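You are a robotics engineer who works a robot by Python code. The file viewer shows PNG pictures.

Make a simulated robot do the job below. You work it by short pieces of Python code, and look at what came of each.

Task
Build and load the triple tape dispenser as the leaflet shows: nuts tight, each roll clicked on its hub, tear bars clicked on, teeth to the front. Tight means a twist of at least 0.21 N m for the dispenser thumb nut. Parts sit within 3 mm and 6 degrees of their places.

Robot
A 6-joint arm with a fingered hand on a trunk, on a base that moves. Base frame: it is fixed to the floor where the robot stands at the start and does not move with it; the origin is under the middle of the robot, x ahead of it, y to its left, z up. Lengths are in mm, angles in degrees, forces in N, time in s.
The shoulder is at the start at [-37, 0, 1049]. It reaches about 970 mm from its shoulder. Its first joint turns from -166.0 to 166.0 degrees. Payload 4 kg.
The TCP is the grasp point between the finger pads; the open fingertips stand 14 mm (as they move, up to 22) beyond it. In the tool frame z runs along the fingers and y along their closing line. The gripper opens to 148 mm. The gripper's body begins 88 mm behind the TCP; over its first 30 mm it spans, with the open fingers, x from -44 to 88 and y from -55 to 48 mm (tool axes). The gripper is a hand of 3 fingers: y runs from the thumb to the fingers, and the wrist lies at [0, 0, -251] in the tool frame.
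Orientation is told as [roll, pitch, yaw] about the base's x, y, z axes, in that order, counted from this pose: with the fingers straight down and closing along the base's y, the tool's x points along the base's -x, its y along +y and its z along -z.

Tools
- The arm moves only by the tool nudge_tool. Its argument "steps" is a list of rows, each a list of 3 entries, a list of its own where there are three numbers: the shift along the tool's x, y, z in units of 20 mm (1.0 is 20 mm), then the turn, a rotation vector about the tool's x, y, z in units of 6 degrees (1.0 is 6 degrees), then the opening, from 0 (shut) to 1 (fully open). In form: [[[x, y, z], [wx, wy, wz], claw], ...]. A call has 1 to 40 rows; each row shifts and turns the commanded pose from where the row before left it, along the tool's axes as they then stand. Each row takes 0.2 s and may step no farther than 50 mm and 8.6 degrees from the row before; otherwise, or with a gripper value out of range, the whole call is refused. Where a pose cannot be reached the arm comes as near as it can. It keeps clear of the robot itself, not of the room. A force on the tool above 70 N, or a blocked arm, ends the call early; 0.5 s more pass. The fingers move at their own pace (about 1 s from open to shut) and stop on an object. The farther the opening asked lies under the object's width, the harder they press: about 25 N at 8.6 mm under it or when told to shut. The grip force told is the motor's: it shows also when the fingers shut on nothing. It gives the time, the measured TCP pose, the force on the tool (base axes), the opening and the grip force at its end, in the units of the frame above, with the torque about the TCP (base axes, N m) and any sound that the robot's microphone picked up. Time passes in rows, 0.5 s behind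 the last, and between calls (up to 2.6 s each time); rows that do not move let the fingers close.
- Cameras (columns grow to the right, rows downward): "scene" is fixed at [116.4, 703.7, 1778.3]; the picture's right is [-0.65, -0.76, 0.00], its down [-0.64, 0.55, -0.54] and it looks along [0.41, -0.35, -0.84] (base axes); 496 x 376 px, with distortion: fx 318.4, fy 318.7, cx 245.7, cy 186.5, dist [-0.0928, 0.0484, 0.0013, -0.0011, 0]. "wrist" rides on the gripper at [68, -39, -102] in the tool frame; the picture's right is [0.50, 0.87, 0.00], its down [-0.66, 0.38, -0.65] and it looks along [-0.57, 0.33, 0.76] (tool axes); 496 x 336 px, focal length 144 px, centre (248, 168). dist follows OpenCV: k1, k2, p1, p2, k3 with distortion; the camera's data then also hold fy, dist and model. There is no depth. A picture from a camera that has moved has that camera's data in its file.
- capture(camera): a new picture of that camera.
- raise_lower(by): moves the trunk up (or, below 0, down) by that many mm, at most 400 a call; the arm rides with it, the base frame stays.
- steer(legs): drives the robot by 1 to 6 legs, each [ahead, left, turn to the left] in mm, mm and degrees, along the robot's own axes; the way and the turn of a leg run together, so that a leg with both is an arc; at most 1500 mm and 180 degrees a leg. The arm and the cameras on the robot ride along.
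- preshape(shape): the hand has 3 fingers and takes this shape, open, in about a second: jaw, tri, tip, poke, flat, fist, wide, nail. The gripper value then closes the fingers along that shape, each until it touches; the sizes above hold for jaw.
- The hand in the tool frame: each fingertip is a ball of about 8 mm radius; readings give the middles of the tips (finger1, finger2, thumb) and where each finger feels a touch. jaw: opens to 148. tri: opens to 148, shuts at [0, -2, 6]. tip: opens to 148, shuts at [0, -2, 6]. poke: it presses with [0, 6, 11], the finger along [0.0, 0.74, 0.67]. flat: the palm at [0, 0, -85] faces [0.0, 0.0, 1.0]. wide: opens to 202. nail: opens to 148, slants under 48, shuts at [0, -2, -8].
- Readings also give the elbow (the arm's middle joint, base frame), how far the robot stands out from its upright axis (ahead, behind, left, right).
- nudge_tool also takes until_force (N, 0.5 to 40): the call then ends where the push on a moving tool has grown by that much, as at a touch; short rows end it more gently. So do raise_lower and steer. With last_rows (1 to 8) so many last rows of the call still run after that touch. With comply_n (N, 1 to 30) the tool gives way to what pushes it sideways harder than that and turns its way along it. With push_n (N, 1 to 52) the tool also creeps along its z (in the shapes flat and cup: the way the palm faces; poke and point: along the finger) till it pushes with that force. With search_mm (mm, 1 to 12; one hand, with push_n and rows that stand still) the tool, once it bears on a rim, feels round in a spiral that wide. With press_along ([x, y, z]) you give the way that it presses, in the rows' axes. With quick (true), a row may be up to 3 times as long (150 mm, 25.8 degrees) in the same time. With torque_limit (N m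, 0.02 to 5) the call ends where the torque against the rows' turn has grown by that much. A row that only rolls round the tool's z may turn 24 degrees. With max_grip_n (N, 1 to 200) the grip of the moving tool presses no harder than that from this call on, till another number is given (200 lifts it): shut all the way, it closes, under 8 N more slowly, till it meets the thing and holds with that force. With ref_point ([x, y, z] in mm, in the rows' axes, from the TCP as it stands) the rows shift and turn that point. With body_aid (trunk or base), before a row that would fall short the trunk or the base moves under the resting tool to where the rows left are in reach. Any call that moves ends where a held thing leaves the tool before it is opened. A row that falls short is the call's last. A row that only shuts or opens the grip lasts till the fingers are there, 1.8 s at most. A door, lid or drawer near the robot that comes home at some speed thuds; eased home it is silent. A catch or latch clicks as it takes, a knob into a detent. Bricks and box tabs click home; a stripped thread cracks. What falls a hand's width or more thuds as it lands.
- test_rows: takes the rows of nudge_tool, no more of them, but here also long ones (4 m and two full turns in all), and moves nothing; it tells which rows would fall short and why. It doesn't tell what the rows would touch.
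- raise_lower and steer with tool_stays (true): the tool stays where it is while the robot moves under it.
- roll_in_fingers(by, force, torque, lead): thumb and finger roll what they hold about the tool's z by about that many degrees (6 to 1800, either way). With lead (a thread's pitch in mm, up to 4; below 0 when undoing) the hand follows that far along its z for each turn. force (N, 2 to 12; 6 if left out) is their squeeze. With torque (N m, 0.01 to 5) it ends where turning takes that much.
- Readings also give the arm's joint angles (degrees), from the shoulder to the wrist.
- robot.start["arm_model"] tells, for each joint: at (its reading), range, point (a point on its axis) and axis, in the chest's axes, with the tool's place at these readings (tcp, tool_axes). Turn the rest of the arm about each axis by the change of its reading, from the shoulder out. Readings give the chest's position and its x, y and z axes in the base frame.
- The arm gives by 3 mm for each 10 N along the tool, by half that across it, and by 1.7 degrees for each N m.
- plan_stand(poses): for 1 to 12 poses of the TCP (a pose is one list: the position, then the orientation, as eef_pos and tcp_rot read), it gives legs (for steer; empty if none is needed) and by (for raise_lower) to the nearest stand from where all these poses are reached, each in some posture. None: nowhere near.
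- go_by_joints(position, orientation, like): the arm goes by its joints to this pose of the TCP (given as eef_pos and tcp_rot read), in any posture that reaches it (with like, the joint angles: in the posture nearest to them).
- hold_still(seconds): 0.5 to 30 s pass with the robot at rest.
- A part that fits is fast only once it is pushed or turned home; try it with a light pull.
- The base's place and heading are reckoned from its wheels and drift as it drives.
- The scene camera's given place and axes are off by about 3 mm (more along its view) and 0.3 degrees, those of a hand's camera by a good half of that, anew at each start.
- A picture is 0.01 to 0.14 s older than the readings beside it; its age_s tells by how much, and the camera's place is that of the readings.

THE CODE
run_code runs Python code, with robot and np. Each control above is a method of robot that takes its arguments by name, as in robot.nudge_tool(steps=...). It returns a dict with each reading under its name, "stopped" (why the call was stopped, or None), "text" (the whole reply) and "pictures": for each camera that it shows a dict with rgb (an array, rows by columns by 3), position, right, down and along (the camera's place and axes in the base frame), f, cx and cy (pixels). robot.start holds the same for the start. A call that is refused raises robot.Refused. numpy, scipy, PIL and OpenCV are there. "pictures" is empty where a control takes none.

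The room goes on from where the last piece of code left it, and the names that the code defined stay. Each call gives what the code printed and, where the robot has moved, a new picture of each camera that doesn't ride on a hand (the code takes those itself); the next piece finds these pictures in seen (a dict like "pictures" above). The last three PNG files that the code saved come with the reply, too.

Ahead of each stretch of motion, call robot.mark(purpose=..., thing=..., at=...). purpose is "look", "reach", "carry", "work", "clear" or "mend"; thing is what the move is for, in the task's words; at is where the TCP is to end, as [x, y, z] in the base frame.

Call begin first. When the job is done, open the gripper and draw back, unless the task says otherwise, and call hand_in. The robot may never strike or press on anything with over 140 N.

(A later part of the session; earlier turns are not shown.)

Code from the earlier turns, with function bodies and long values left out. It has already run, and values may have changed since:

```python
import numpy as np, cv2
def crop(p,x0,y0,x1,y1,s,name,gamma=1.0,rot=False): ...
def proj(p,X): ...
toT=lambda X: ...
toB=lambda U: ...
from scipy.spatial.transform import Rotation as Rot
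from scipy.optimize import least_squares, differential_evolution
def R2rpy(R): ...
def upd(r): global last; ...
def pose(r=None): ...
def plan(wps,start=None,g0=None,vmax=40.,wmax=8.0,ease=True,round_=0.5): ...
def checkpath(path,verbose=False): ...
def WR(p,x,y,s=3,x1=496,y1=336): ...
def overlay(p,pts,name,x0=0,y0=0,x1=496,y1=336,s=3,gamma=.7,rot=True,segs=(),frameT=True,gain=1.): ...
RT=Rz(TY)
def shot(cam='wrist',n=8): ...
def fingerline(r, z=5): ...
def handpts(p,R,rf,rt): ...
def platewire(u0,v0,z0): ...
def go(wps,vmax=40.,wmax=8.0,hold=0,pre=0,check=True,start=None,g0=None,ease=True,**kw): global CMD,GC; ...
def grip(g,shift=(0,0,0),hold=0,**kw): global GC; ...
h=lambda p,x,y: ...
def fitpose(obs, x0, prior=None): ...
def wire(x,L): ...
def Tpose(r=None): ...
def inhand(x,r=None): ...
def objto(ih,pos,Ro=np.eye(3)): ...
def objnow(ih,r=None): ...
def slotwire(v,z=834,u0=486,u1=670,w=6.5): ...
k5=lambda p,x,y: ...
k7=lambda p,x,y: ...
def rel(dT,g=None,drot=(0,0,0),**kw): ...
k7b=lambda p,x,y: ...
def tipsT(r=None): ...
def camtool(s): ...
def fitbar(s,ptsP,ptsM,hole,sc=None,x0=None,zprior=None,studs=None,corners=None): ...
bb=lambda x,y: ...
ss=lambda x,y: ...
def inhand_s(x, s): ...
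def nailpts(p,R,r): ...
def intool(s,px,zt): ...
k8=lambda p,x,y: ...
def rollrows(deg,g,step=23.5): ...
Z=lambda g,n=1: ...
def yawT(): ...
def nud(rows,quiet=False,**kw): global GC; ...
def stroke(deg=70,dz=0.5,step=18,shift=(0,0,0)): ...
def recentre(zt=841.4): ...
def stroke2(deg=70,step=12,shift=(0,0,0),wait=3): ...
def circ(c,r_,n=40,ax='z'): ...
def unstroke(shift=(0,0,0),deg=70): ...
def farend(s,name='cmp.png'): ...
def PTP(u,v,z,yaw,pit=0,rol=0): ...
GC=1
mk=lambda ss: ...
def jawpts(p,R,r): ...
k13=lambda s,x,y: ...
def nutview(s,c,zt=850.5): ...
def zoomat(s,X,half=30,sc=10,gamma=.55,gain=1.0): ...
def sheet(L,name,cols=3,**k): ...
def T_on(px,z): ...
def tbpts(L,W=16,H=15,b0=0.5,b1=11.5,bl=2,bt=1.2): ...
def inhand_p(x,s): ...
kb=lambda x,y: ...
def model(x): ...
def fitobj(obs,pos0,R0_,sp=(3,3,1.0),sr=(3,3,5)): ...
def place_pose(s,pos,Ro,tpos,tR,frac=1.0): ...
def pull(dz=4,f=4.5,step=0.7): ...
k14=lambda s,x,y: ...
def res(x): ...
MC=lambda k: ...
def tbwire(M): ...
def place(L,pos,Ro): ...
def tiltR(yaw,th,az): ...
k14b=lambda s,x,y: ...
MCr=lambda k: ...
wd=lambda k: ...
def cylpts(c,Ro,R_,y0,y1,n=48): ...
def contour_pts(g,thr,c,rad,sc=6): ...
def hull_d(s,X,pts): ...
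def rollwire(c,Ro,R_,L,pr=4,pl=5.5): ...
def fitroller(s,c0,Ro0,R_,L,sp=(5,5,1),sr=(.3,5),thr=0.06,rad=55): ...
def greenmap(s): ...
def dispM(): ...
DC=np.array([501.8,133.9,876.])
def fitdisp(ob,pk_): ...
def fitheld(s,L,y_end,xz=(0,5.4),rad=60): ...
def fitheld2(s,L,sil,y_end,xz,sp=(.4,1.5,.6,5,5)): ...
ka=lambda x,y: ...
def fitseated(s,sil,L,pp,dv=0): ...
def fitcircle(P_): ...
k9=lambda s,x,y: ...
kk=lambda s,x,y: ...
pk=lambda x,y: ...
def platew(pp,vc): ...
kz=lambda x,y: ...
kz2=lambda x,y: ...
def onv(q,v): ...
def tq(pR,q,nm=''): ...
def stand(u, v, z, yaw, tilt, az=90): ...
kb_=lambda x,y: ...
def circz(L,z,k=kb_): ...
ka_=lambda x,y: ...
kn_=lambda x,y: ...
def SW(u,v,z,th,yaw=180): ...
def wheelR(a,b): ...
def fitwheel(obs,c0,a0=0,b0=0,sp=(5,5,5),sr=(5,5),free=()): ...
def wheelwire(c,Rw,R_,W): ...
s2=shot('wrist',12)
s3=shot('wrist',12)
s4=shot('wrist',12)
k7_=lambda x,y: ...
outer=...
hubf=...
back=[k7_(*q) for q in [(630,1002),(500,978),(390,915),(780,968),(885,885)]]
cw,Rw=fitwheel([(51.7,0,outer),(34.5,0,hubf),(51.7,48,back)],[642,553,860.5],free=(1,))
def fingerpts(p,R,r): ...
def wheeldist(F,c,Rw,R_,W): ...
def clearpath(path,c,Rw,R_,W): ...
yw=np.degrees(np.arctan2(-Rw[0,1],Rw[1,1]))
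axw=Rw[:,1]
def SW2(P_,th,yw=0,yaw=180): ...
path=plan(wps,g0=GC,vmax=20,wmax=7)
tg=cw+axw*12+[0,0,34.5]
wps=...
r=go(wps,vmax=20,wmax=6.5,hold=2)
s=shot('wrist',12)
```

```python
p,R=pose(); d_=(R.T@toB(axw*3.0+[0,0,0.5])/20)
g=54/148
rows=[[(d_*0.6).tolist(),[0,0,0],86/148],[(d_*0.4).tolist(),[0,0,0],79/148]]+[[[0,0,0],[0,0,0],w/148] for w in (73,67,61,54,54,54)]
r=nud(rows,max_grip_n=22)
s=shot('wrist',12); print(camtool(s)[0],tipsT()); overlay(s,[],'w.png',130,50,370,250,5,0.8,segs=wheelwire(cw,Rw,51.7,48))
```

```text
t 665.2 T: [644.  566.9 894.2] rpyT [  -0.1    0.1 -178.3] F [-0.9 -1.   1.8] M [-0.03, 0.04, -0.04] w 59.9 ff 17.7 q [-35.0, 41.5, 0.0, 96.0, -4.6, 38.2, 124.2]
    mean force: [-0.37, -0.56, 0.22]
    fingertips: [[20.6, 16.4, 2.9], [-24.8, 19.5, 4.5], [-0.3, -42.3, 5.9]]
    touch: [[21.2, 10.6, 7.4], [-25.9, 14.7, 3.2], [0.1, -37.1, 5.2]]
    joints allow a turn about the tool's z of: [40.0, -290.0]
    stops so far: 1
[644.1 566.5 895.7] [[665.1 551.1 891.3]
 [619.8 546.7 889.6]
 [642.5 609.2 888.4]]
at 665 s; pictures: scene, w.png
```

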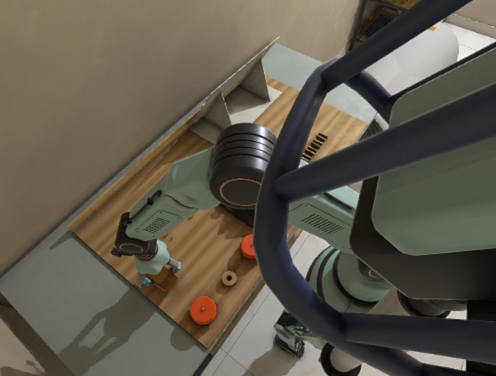

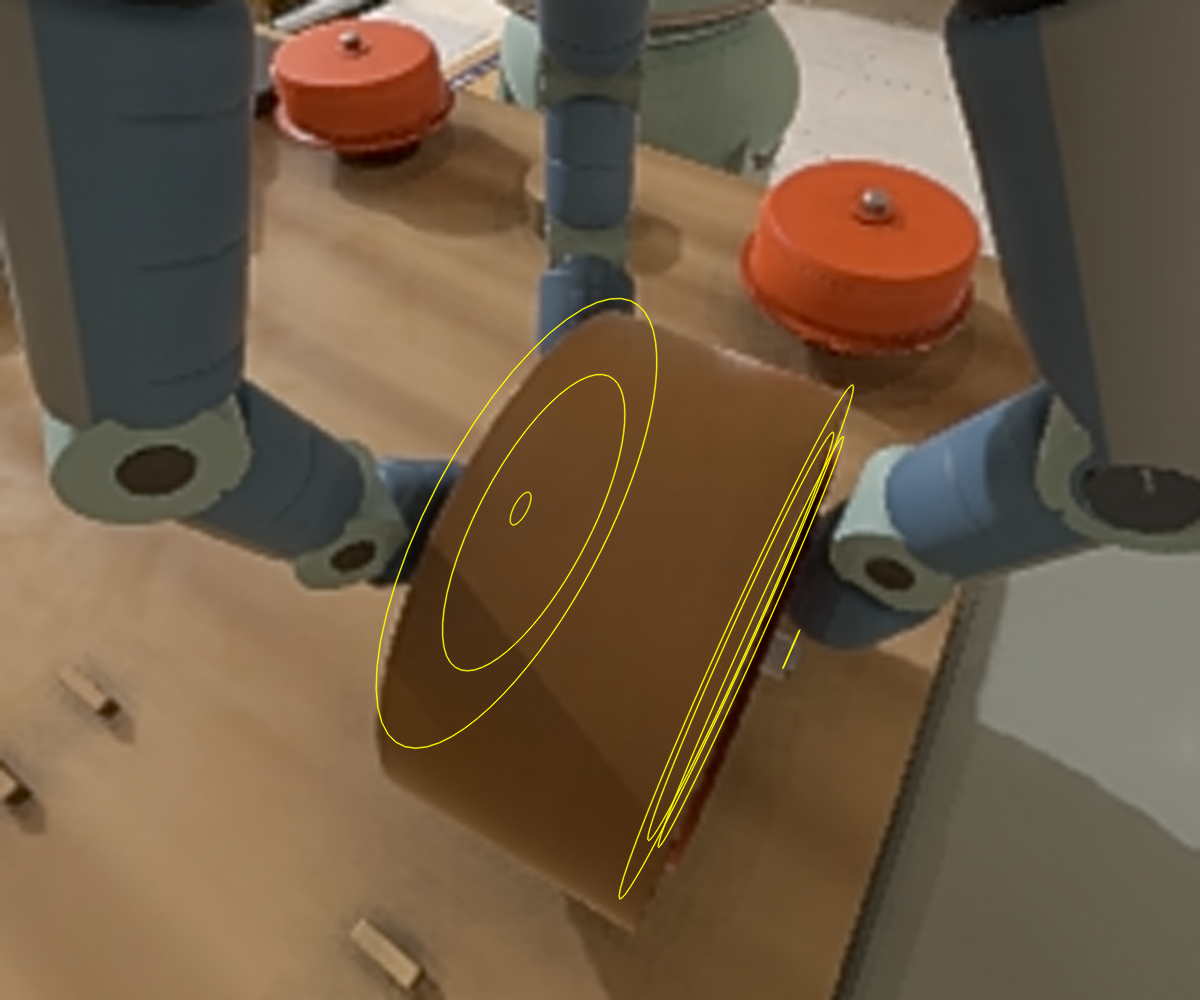

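```python
robot.mark(purpose="carry",thing="brown roll on its hub",at=toB([573.6,124,924]).tolist())
r=go([rel([0,0,8],g),rel([0,-3,32],g)],vmax=8,hold=2)
s=shot('wrist',12); BW2=s; print(camtool(s)[0],tipsT()); crop(s,180,50,320,200,8,'w.png',0.6,True)
```

```text
rows 6 ik err 0.0 qmin [-35.1  37.8  96.3  -4.7  38.4 123.9] qmax [-35.   41.   96.6  -4.4  41.3 124.4]
t 667.0 T: [644.5 564.6 926.6] rpyT [   0.     0.1 -178.3] F [ 0.7  0.  -2.3] M [-0.05, 0.02, 0.0] w 59.7 ff 15.9 q [-35.0, 38.0, 0.0, 96.1, -4.3, 41.6, 123.8]
    mean force: [0.35, 0.28, -2.24]
    fingertips: [[22.9, 14.3, 3.9], [-25.7, 18.4, 4.2], [-0.2, -43.9, 5.6]]
    touch: [[23.1, 10.0, 7.9], [-25.8, 12.6, 5.2], [0.3, -38.1, 5.5]]
    joints allow a turn about the tool's z of: [40.0, -290.0]
    stops so far: 1
[644.9 563.6 925.8] [[667.9 551.  922.7]
 [619.4 545.5 922.4]
 [643.1 608.5 921. ]]
at 667 s; pictures: scene, w.png
```

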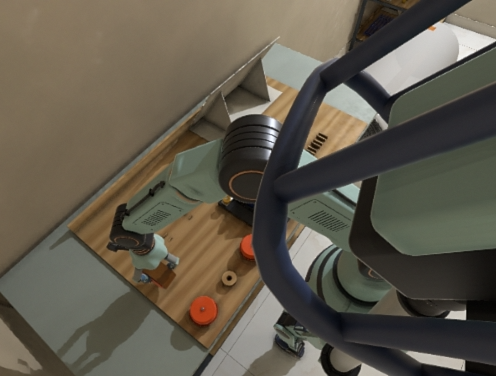

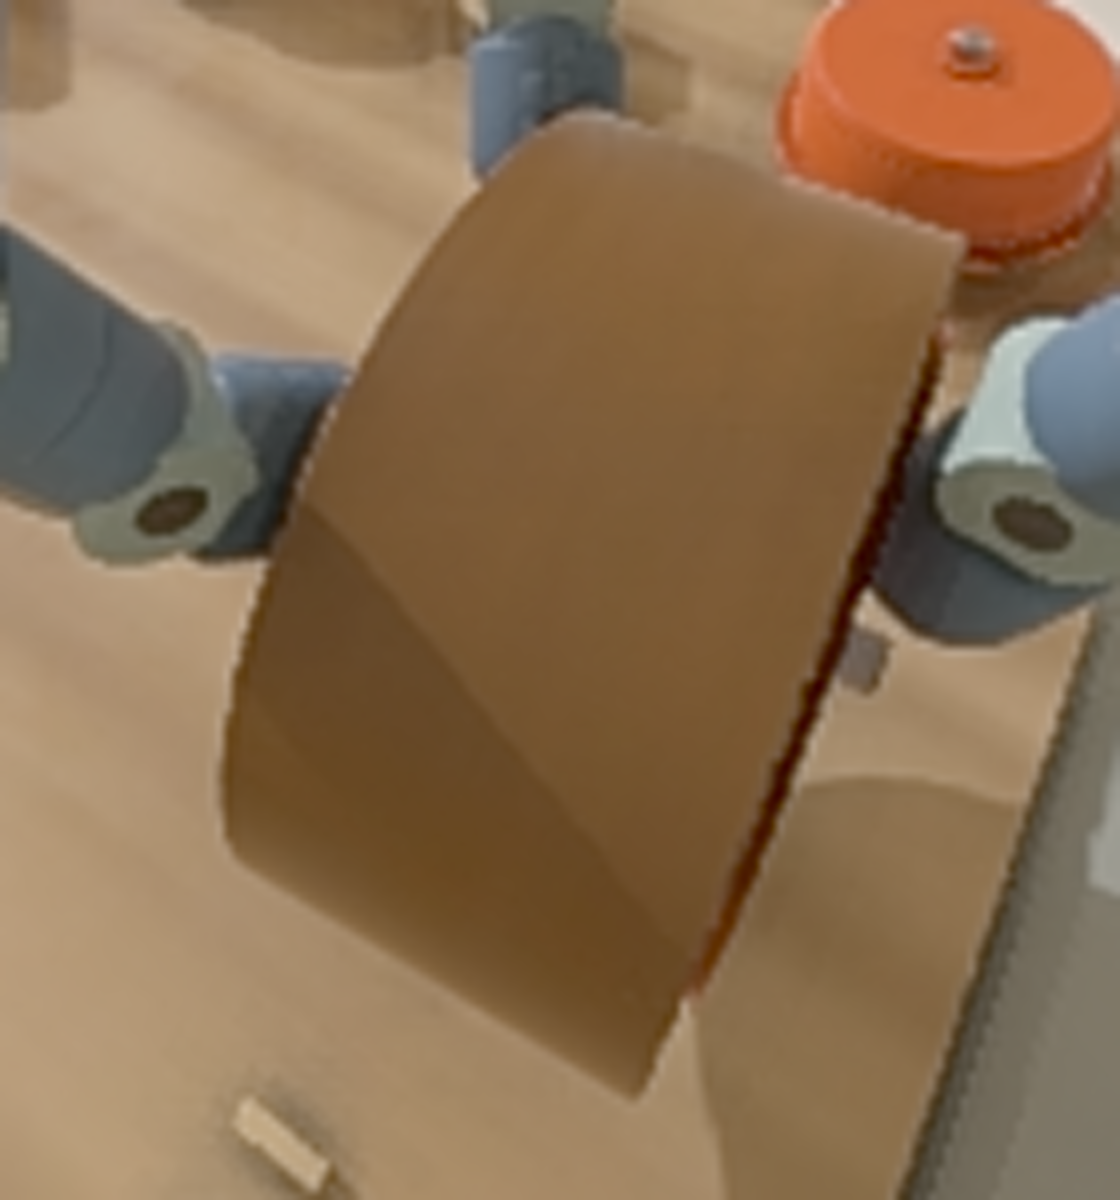

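```python
def fitwheel2(s,sil,R_,W,c0,a0=0,b0=0,edge=(),pin=None,sp=(5,5,5),sr=(5,5),pinL=8.5):
    pts=np.array([q[1:] for q in sil]); tt=np.linspace(0,2*np.pi,721)
    def f(x):
        Rw=wheelR(a0+x[3],b0+x[4]); c=np.array(c0)+x[:3]
        out=list(hull_d(s,np.vstack([circ([0,y,0],R_,181,'v')@Rw.T+c for y in (0,W)]),pts))
        for Re,ye,L in edge:
            uv=proj(s,toB(c+np.stack([Re*np.cos(tt[:361]),ye+0*tt[:361],Re*np.sin(tt[:361])],1)@Rw.T))
            for q in L:
                P_=np.array(q[1:]); i=min(np.argmin(((uv-P_)**2).sum(1)),359); t_=uv[i+1]-uv[i]; t_/=np.linalg.norm(t_)
                out.append(t_[0]*(P_-uv[i])[1]-t_[1]*(P_-uv[i])[0])
        if pin is not None: out+=list((proj(s,toB(c+Rw@[0,W+pinL if pinL>0 else pinL,0]))[0]-pin[1:])*.7)
        return np.r_[out,x*.3/np.r_[sp,sr]]
    o=least_squares(f,np.zeros(5),jac=lambda x:np.stack([(f(x+e*.05)-f(x-e*.05))/.1 for e in np.eye(5)],1))
    sd=np.sqrt(np.diag(np.linalg.inv(o.jac.T@o.jac)))*.3
    c=np.array(c0)+o.x[:3]; Rw=wheelR(a0+o.x[3],b0+o.x[4]); Pc,Rc=camtool(s); at=Rc.T@Rw[:,1]
    print('face',c.round(1),'yaw',round(a0+o.x[3],1),'slope',round(b0+o.x[4],1),'sd',sd.round(1),'rms',np.sqrt(np.mean(o.fun**2)).round(2),'| in tool',(Rc.T@(c-Pc)).round(1),np.degrees(at[[0,2]]).round(1))
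    return c,Rw
k8_=lambda x,y:WR(s,x,y,8,320,200)
sil=[k8_(*q) for q in [(600,110),(700,148),(800,184),(900,216),(964,238),(560,1055),(450,992),(340,928),(240,860),(634,1097),(222,780),(240,660),(280,545),(330,415),(385,320),(450,228),(520,148),(570,112)]]
ed=[k8_(*q) for q in [(950,285),(928,340),(883,470),(838,600),(780,750),(718,900),(665,1040)]]
c2,R2=fitwheel2(s,sil,51.7,48,cw+[3,0,32],2,0,edge=[(51.7,48,ed)],pin=k8_(880,668))
overlay(s,[],'w.png',180,50,320,200,8,0.6,segs=wheelwire(c2,R2,51.7,48))
```

```text
face [649.9 552.9 889.8] yaw 5.4 slope -0.5 sd [0.1 0.2 0.2 0.1 0.2] rms 0.36 | in tool [ 4.6 10.8 36. ] [-3.6  0.5]
at 667 s; pictures: w.png
```

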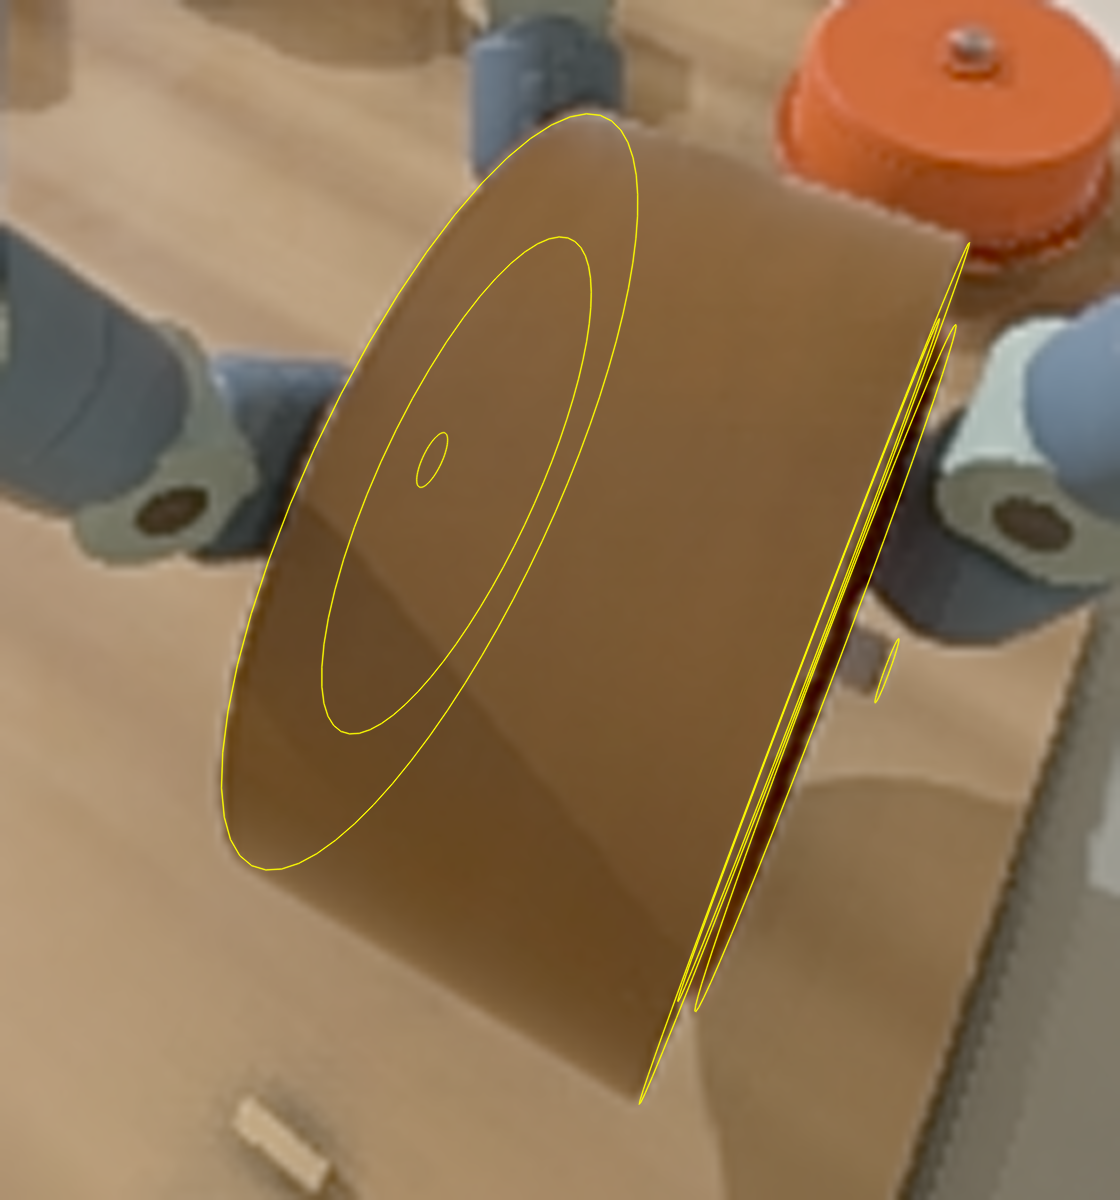

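```python
Pc,Rc=camtool(s); WH=(Rc.T@(c2-Pc),Rc.T@R2)
def wheelto(face,WH,Rt=np.eye(3)):
    # tool pose that puts the wheel's open face at `face` with its axis along Rt's y (least turn from the upright hand)
    R0_=Tpose()[1]; a=R0_@WH[1][:,1]; b=Rt[:,1]; v=np.cross(a,b); ang=np.arctan2(np.linalg.norm(v),a@b)
    R_=Rot.from_rotvec(v/max(np.linalg.norm(v),1e-9)*ang).as_matrix()@R0_
    return toB(np.array(face,float)-R_@WH[0]),RT@R_
Ph,Rh=wheelto([573.6,108.4,970],WH); print(toT(Ph),R2rpy(RT.T@Rh))
wps=[(toB([638,520,985]),Rh,g),(toB([605,330,1025]),Rh,g),(Ph+toB([3,35,15]),Rh,g),(Ph,Rh,g)]
r=go(wps,vmax=28,hold=2)
s=shot('wrist',12); BW3=s; print(camtool(s)[0]); crop(s,0,0,496,336,3,'w2.png',0.6,True); crop(s,180,50,320,200,8,'w.png',0.6,True)
```

```text
[ 569.6  119.2 1006.1] [ -0.5   0.1 176.4]
rows 19 ik err 0.0 qmin [-34.4  11.   97.5  -4.3  39.8  67.3] qmax [ 21.   35.8 122.5   3.6  44.9 124.5]
t 671.3 T: [ 569.3  118.1 1006.4] rpyT [ -0.5  -0.2 176.8] F [-0.3 -0.3 -1.6] M [-0.03, -0.0, 0.0] w 59.7 ff 16.2 q [20.9, 14.9, 0.0, 120.4, 3.5, 40.3, 67.2]
    mean force: [0.11, -0.26, -2.61]
    fingertips: [[24.4, 14.0, 5.8], [-25.1, 16.5, 3.9], [-0.2, -43.9, 5.6]]
    touch: [[24.1, 9.9, 8.1], [-25.3, 11.0, 4.3], [-0.4, -39.0, 5.3]]
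    joints allow a turn about the tool's z of: [100.0, -240.0]
    stops so far: 1
[ 568.9  120.3 1006.6]
at 671 s; pictures: scene, w2.png, w.png
```

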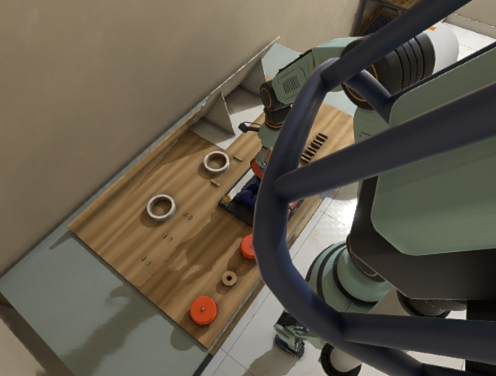

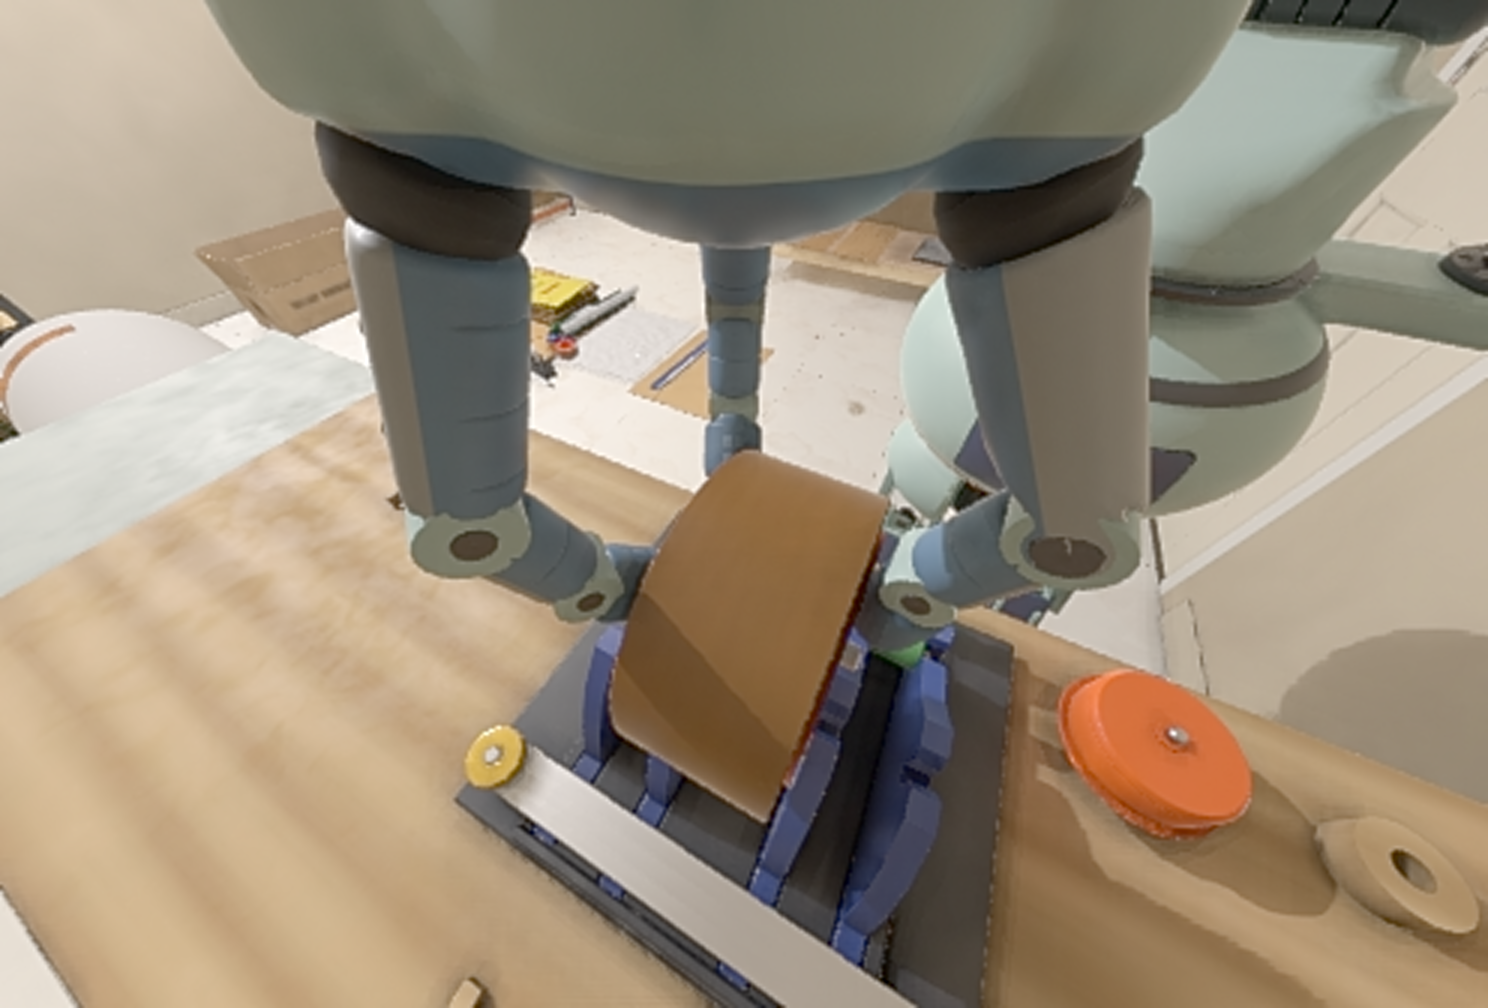

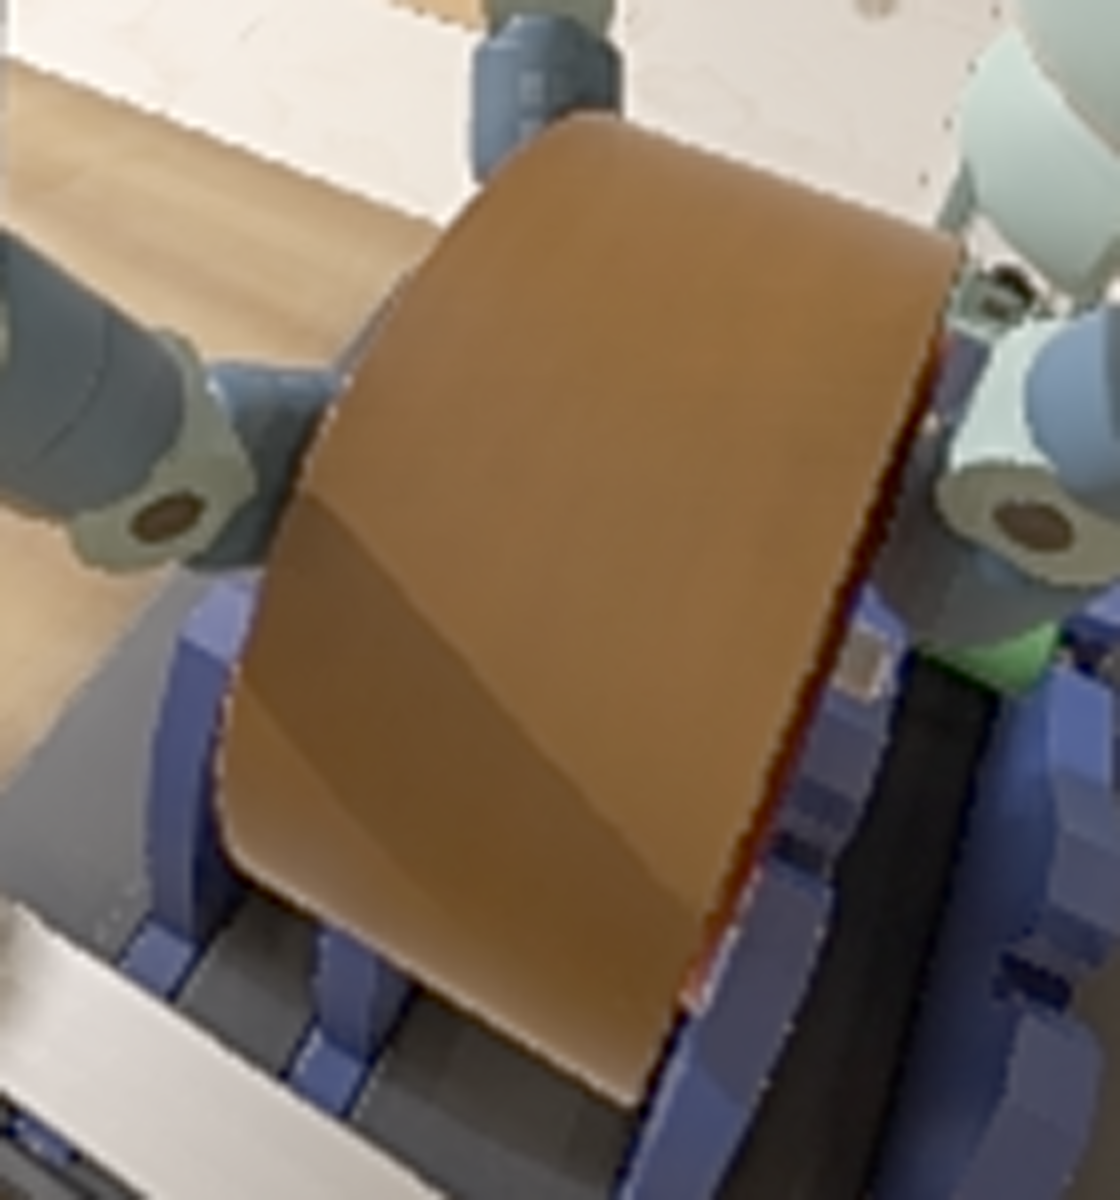

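```python
k8_=lambda x,y:WR(s,x,y,8,320,200)
sil=[k8_(*q) for q in [(600,113),(700,149),(800,184),(900,218),(962,242),(560,1066),(450,1003),(340,936),(240,868),(632,1107),(217,780),(235,665),(275,545),(328,415),(383,320),(448,230),(518,152),(570,115)]]
ed=[k8_(*q) for q in [(948,290),(925,345),(880,470),(835,600),(777,750),(716,900),(663,1045)]]
c3,R3=fitwheel2(s,sil,51.7,48,[573.6,109,970],0,0,edge=[(51.7,48,ed)],pin=k8_(878,673),pinL=8.2)
PROF2=np.array([[-87,0],[-87,50],[-77,50],[-76,34],[-68,34],[-66,50],[-45,57],[-20,80],[-8,80],[-4.75,75],[-4.75,59],[4.75,59],[4.75,75],[9,80],[20,80],[34,65],[45,39],[54,8],[94.5,8]])
def platew(pp,vc): 
    return [np.array([[573.6+a,vc+dv,826+b] for a,b in PROF2])+pp-DC for dv in (-6,6)]
overlay(s,[],'w.png',160,0,330,150,8,0.5,segs=sum([platew(DC,v) for v in (59.5,101.2,166.6,208.7)],[]))
crop(s,160,0,260,140,10,'w2.png',0.45,True)
```

```text
face [573.3 109.7 970.5] yaw 0.2 slope 0.4 sd [0.1 0.1 0.2 0.2 0. ] rms 0.39 | in tool [ 5.2 10.7 36. ] [-3.4  0.2]
at 671 s; pictures: w.png, w2.png
```

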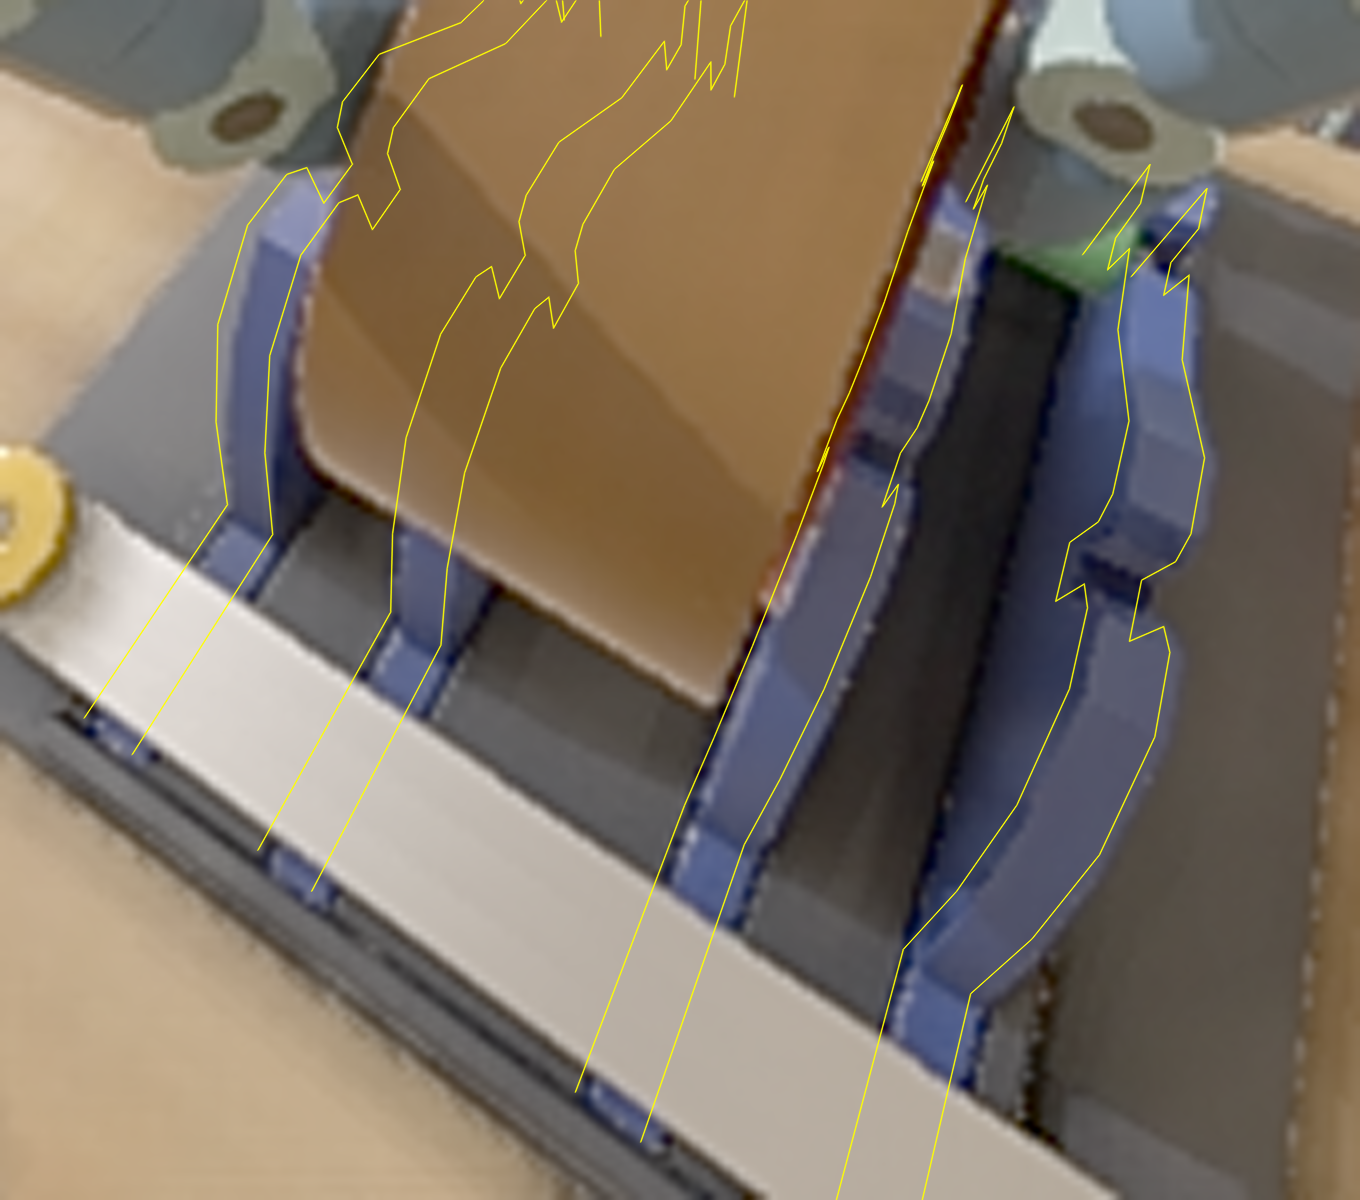

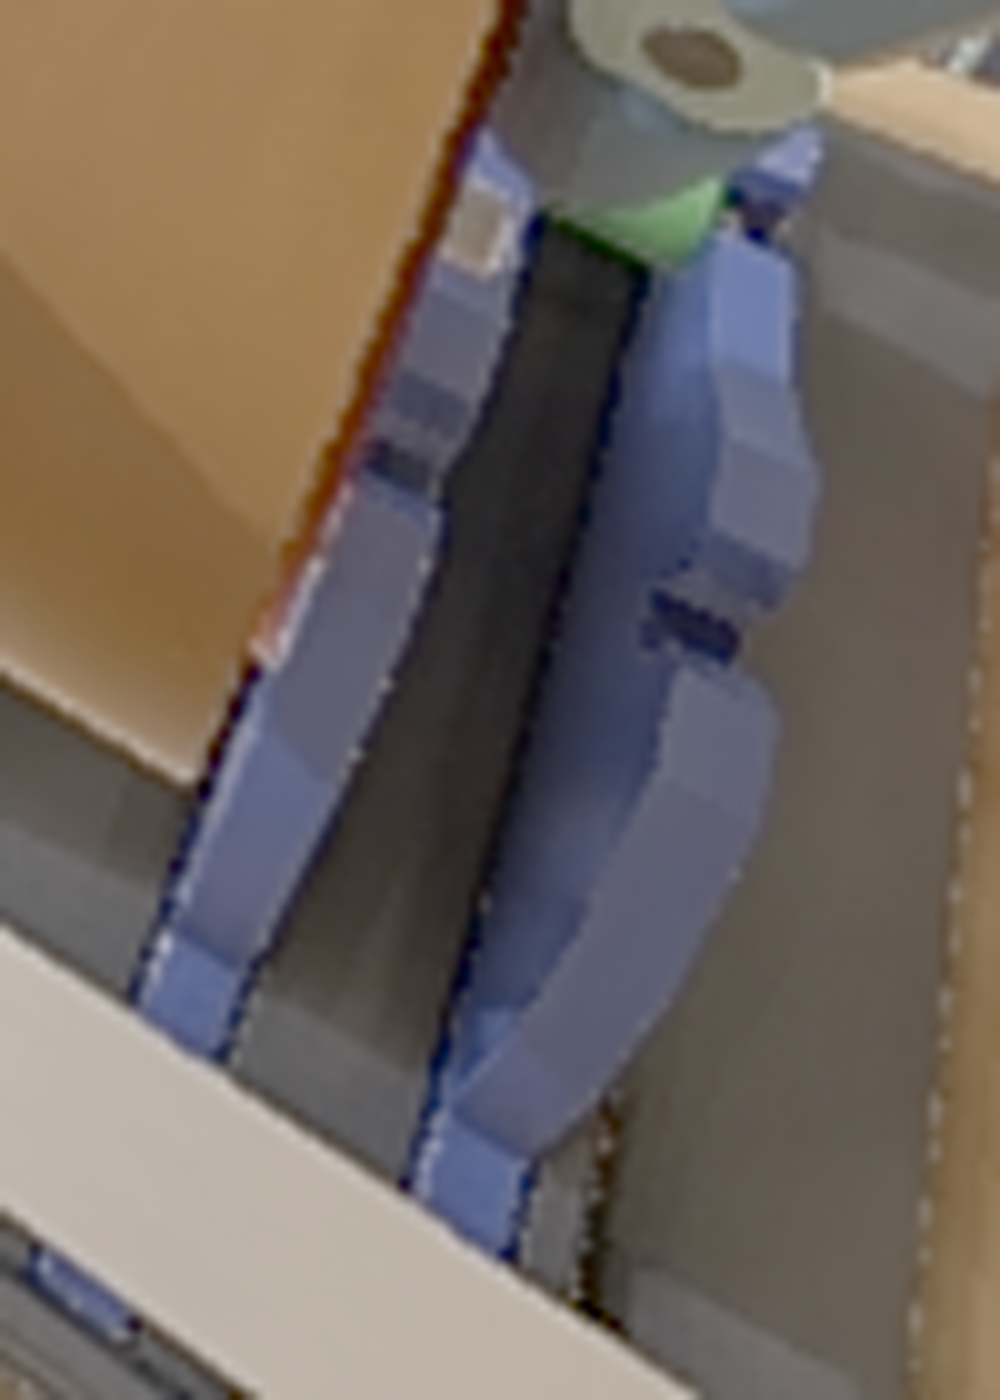

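```python
PVc={1:59.5,2:101.2,3:166.6,4:208.7}
AX=np.array([573.6,133.9,889.])
def pc(n,side,a,b): return np.array([573.6+a,PVc[n]+6*side,826+b])-AX
kA=lambda x,y:WR(s,x,y,10,260,140); kB=lambda x,y:WR(s,x,y,8,330,150)
ob=[(pc(4,-1,-20,80),kA(722,450)),(pc(4,1,-20,80),kA(820,485)),(pc(4,-1,-8,80),kA(710,530)),(pc(4,1,-8,80),kA(806,563)),(pc(4,-1,9,80),kA(678,668)),(pc(4,1,9,80),kA(772,700)),
(pc(4,-1,54,8),kA(450,1108)),(pc(4,1,54,8),kA(530,1160)),(pc(3,-1,54,8),kA(168,925)),(pc(3,1,54,8),kA(247,970)),(pc(3,-1,9,80),kA(358,478)),(pc(3,1,9,80),kA(442,512)),(pc(3,-1,-8,80),kA(395,372)),(pc(3,1,-8,80),kA(478,402)),
(pc(2,-1,54,8),kB(398,635)),(pc(2,1,54,8),kB(450,665)),(pc(1,-1,54,8),kB(228,520)),(pc(1,1,54,8),kB(278,545))]
pa,Ra=fitobj(ob,AX,np.eye(3),sp=(3,3,1.2),sr=(.25,.25,.4))
for m,q in ob: print(m.round(0),(proj(s,toB(pa+Ra@m))[0]-q[1:]).round(1))
def platew2(pa,Ra,n): return [np.array([pc(n,sd,a,b) for a,b in PROF2])@Ra.T+pa for sd in (-1,1)]
overlay(s,[],'w.png',160,0,330,150,8,0.5,segs=sum([platew2(pa,Ra,n) for n in (1,2,3,4)],[]))
print('wheel centre rel',Ra.T@(c3+R3[:,1]*25-pa))
```

```text
pos [573.3 136.4 887.3] rpy [-0.1 -1.4  0.5] sd [0.2 0.1 0.5 0.1 0.2 0.1] rms 0.76
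[-20.  69.  17.] [-0.3  1.9]
[-20.  81.  17.] [0.1 0.9]
[-8. 69. 17.] [0.3 0.9]
[-8. 81. 17.] [ 0.1 -0.7]
[ 9. 69. 17.] [-0.1  0.6]
[ 9. 81. 17.] [-1.  -1.7]
[ 54.  69. -55.] [0.3 0.5]
[ 54.  81. -55.] [-0.2  0.1]
[ 54.  27. -55.] [-0.2  0. ]
[ 54.  39. -55.] [ 0.1 -0.3]
[ 9. 27. 17.] [ 0.9 -0.9]
[ 9. 39. 17.] [ 0.3 -2.3]
[-8. 27. 17.] [0.2 0.8]
[-8. 39. 17.] [-0.  -0.5]
[ 54. -39. -55.] [-0.  1.]
[ 54. -27. -55.] [0.1 0.6]
[ 54. -80. -55.] [-0.6  0.1]
[ 54. -68. -55.] [-0.1 -0.5]
wheel centre rel [ 2.  -1.9 83.4]
at 671 s; pictures: w.png
```

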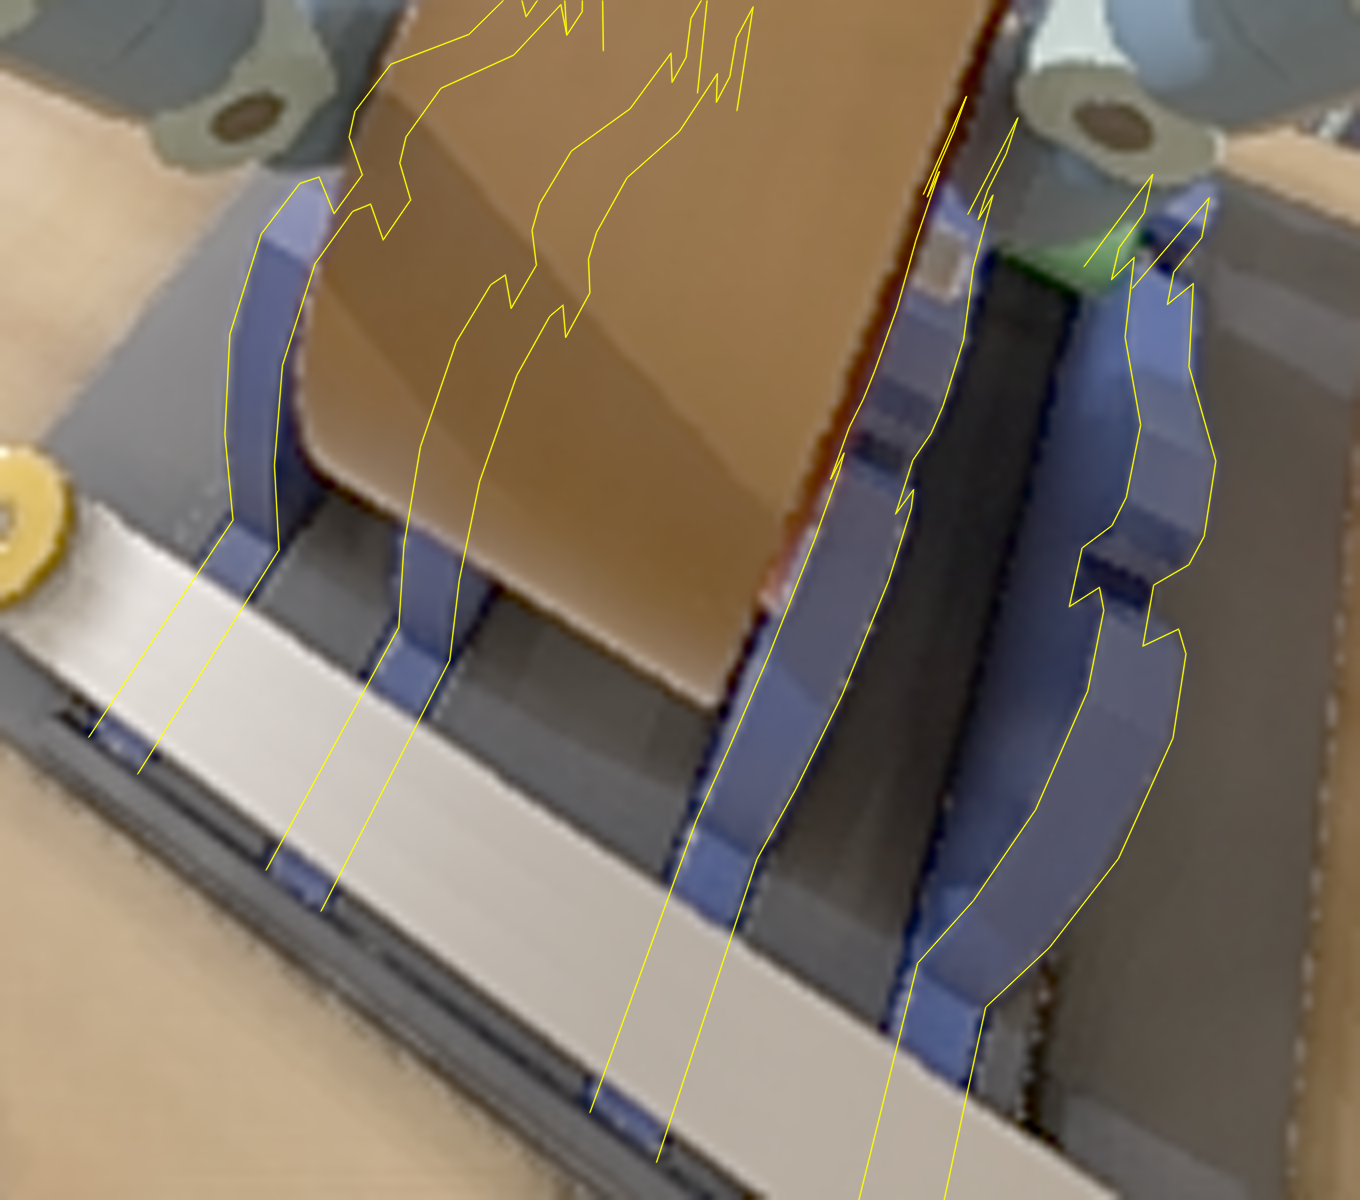

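```python
r=go([rel([-0.3,1.6,-8],g),rel([-0.3,1.6,-52],g)],vmax=6,hold=1,until_force=2.5)
s=shot('wrist',12); BW4=s; print(camtool(s)[0]); crop(s,180,50,320,200,8,'w.png',0.6,True); crop(s,160,0,260,140,10,'w2.png',0.45,True)
```

```text
rows 10 ik err 0.0 qmin [ 20.7  15.3 120.6   3.5  32.2  66.5] qmax [ 21.   21.1 122.3   4.2  39.7  67.1]
t 673.9 T: [569.3 119.8 955.8] rpyT [ -0.4  -0.1 176.1] F [ 0.5  0.4 -2.2] M [-0.06, 0.02, 0.01] w 59.7 ff 16.2 q [20.4, 21.0, 0.0, 122.2, 4.0, 32.3, 67.5]
    fingertips: [[24.4, 14.0, 5.8], [-25.1, 16.5, 3.9], [-0.2, -43.9, 5.6]]
    touch: [[23.7, 9.8, 8.3], [-25.5, 12.2, 4.0], [0.9, -39.6, 6.7]]
    joints allow a turn about the tool's z of: [100.0, -240.0]
    stops so far: 1
[568.8 119.9 955.5]
at 674 s; pictures: scene, w.png, w2.png
```

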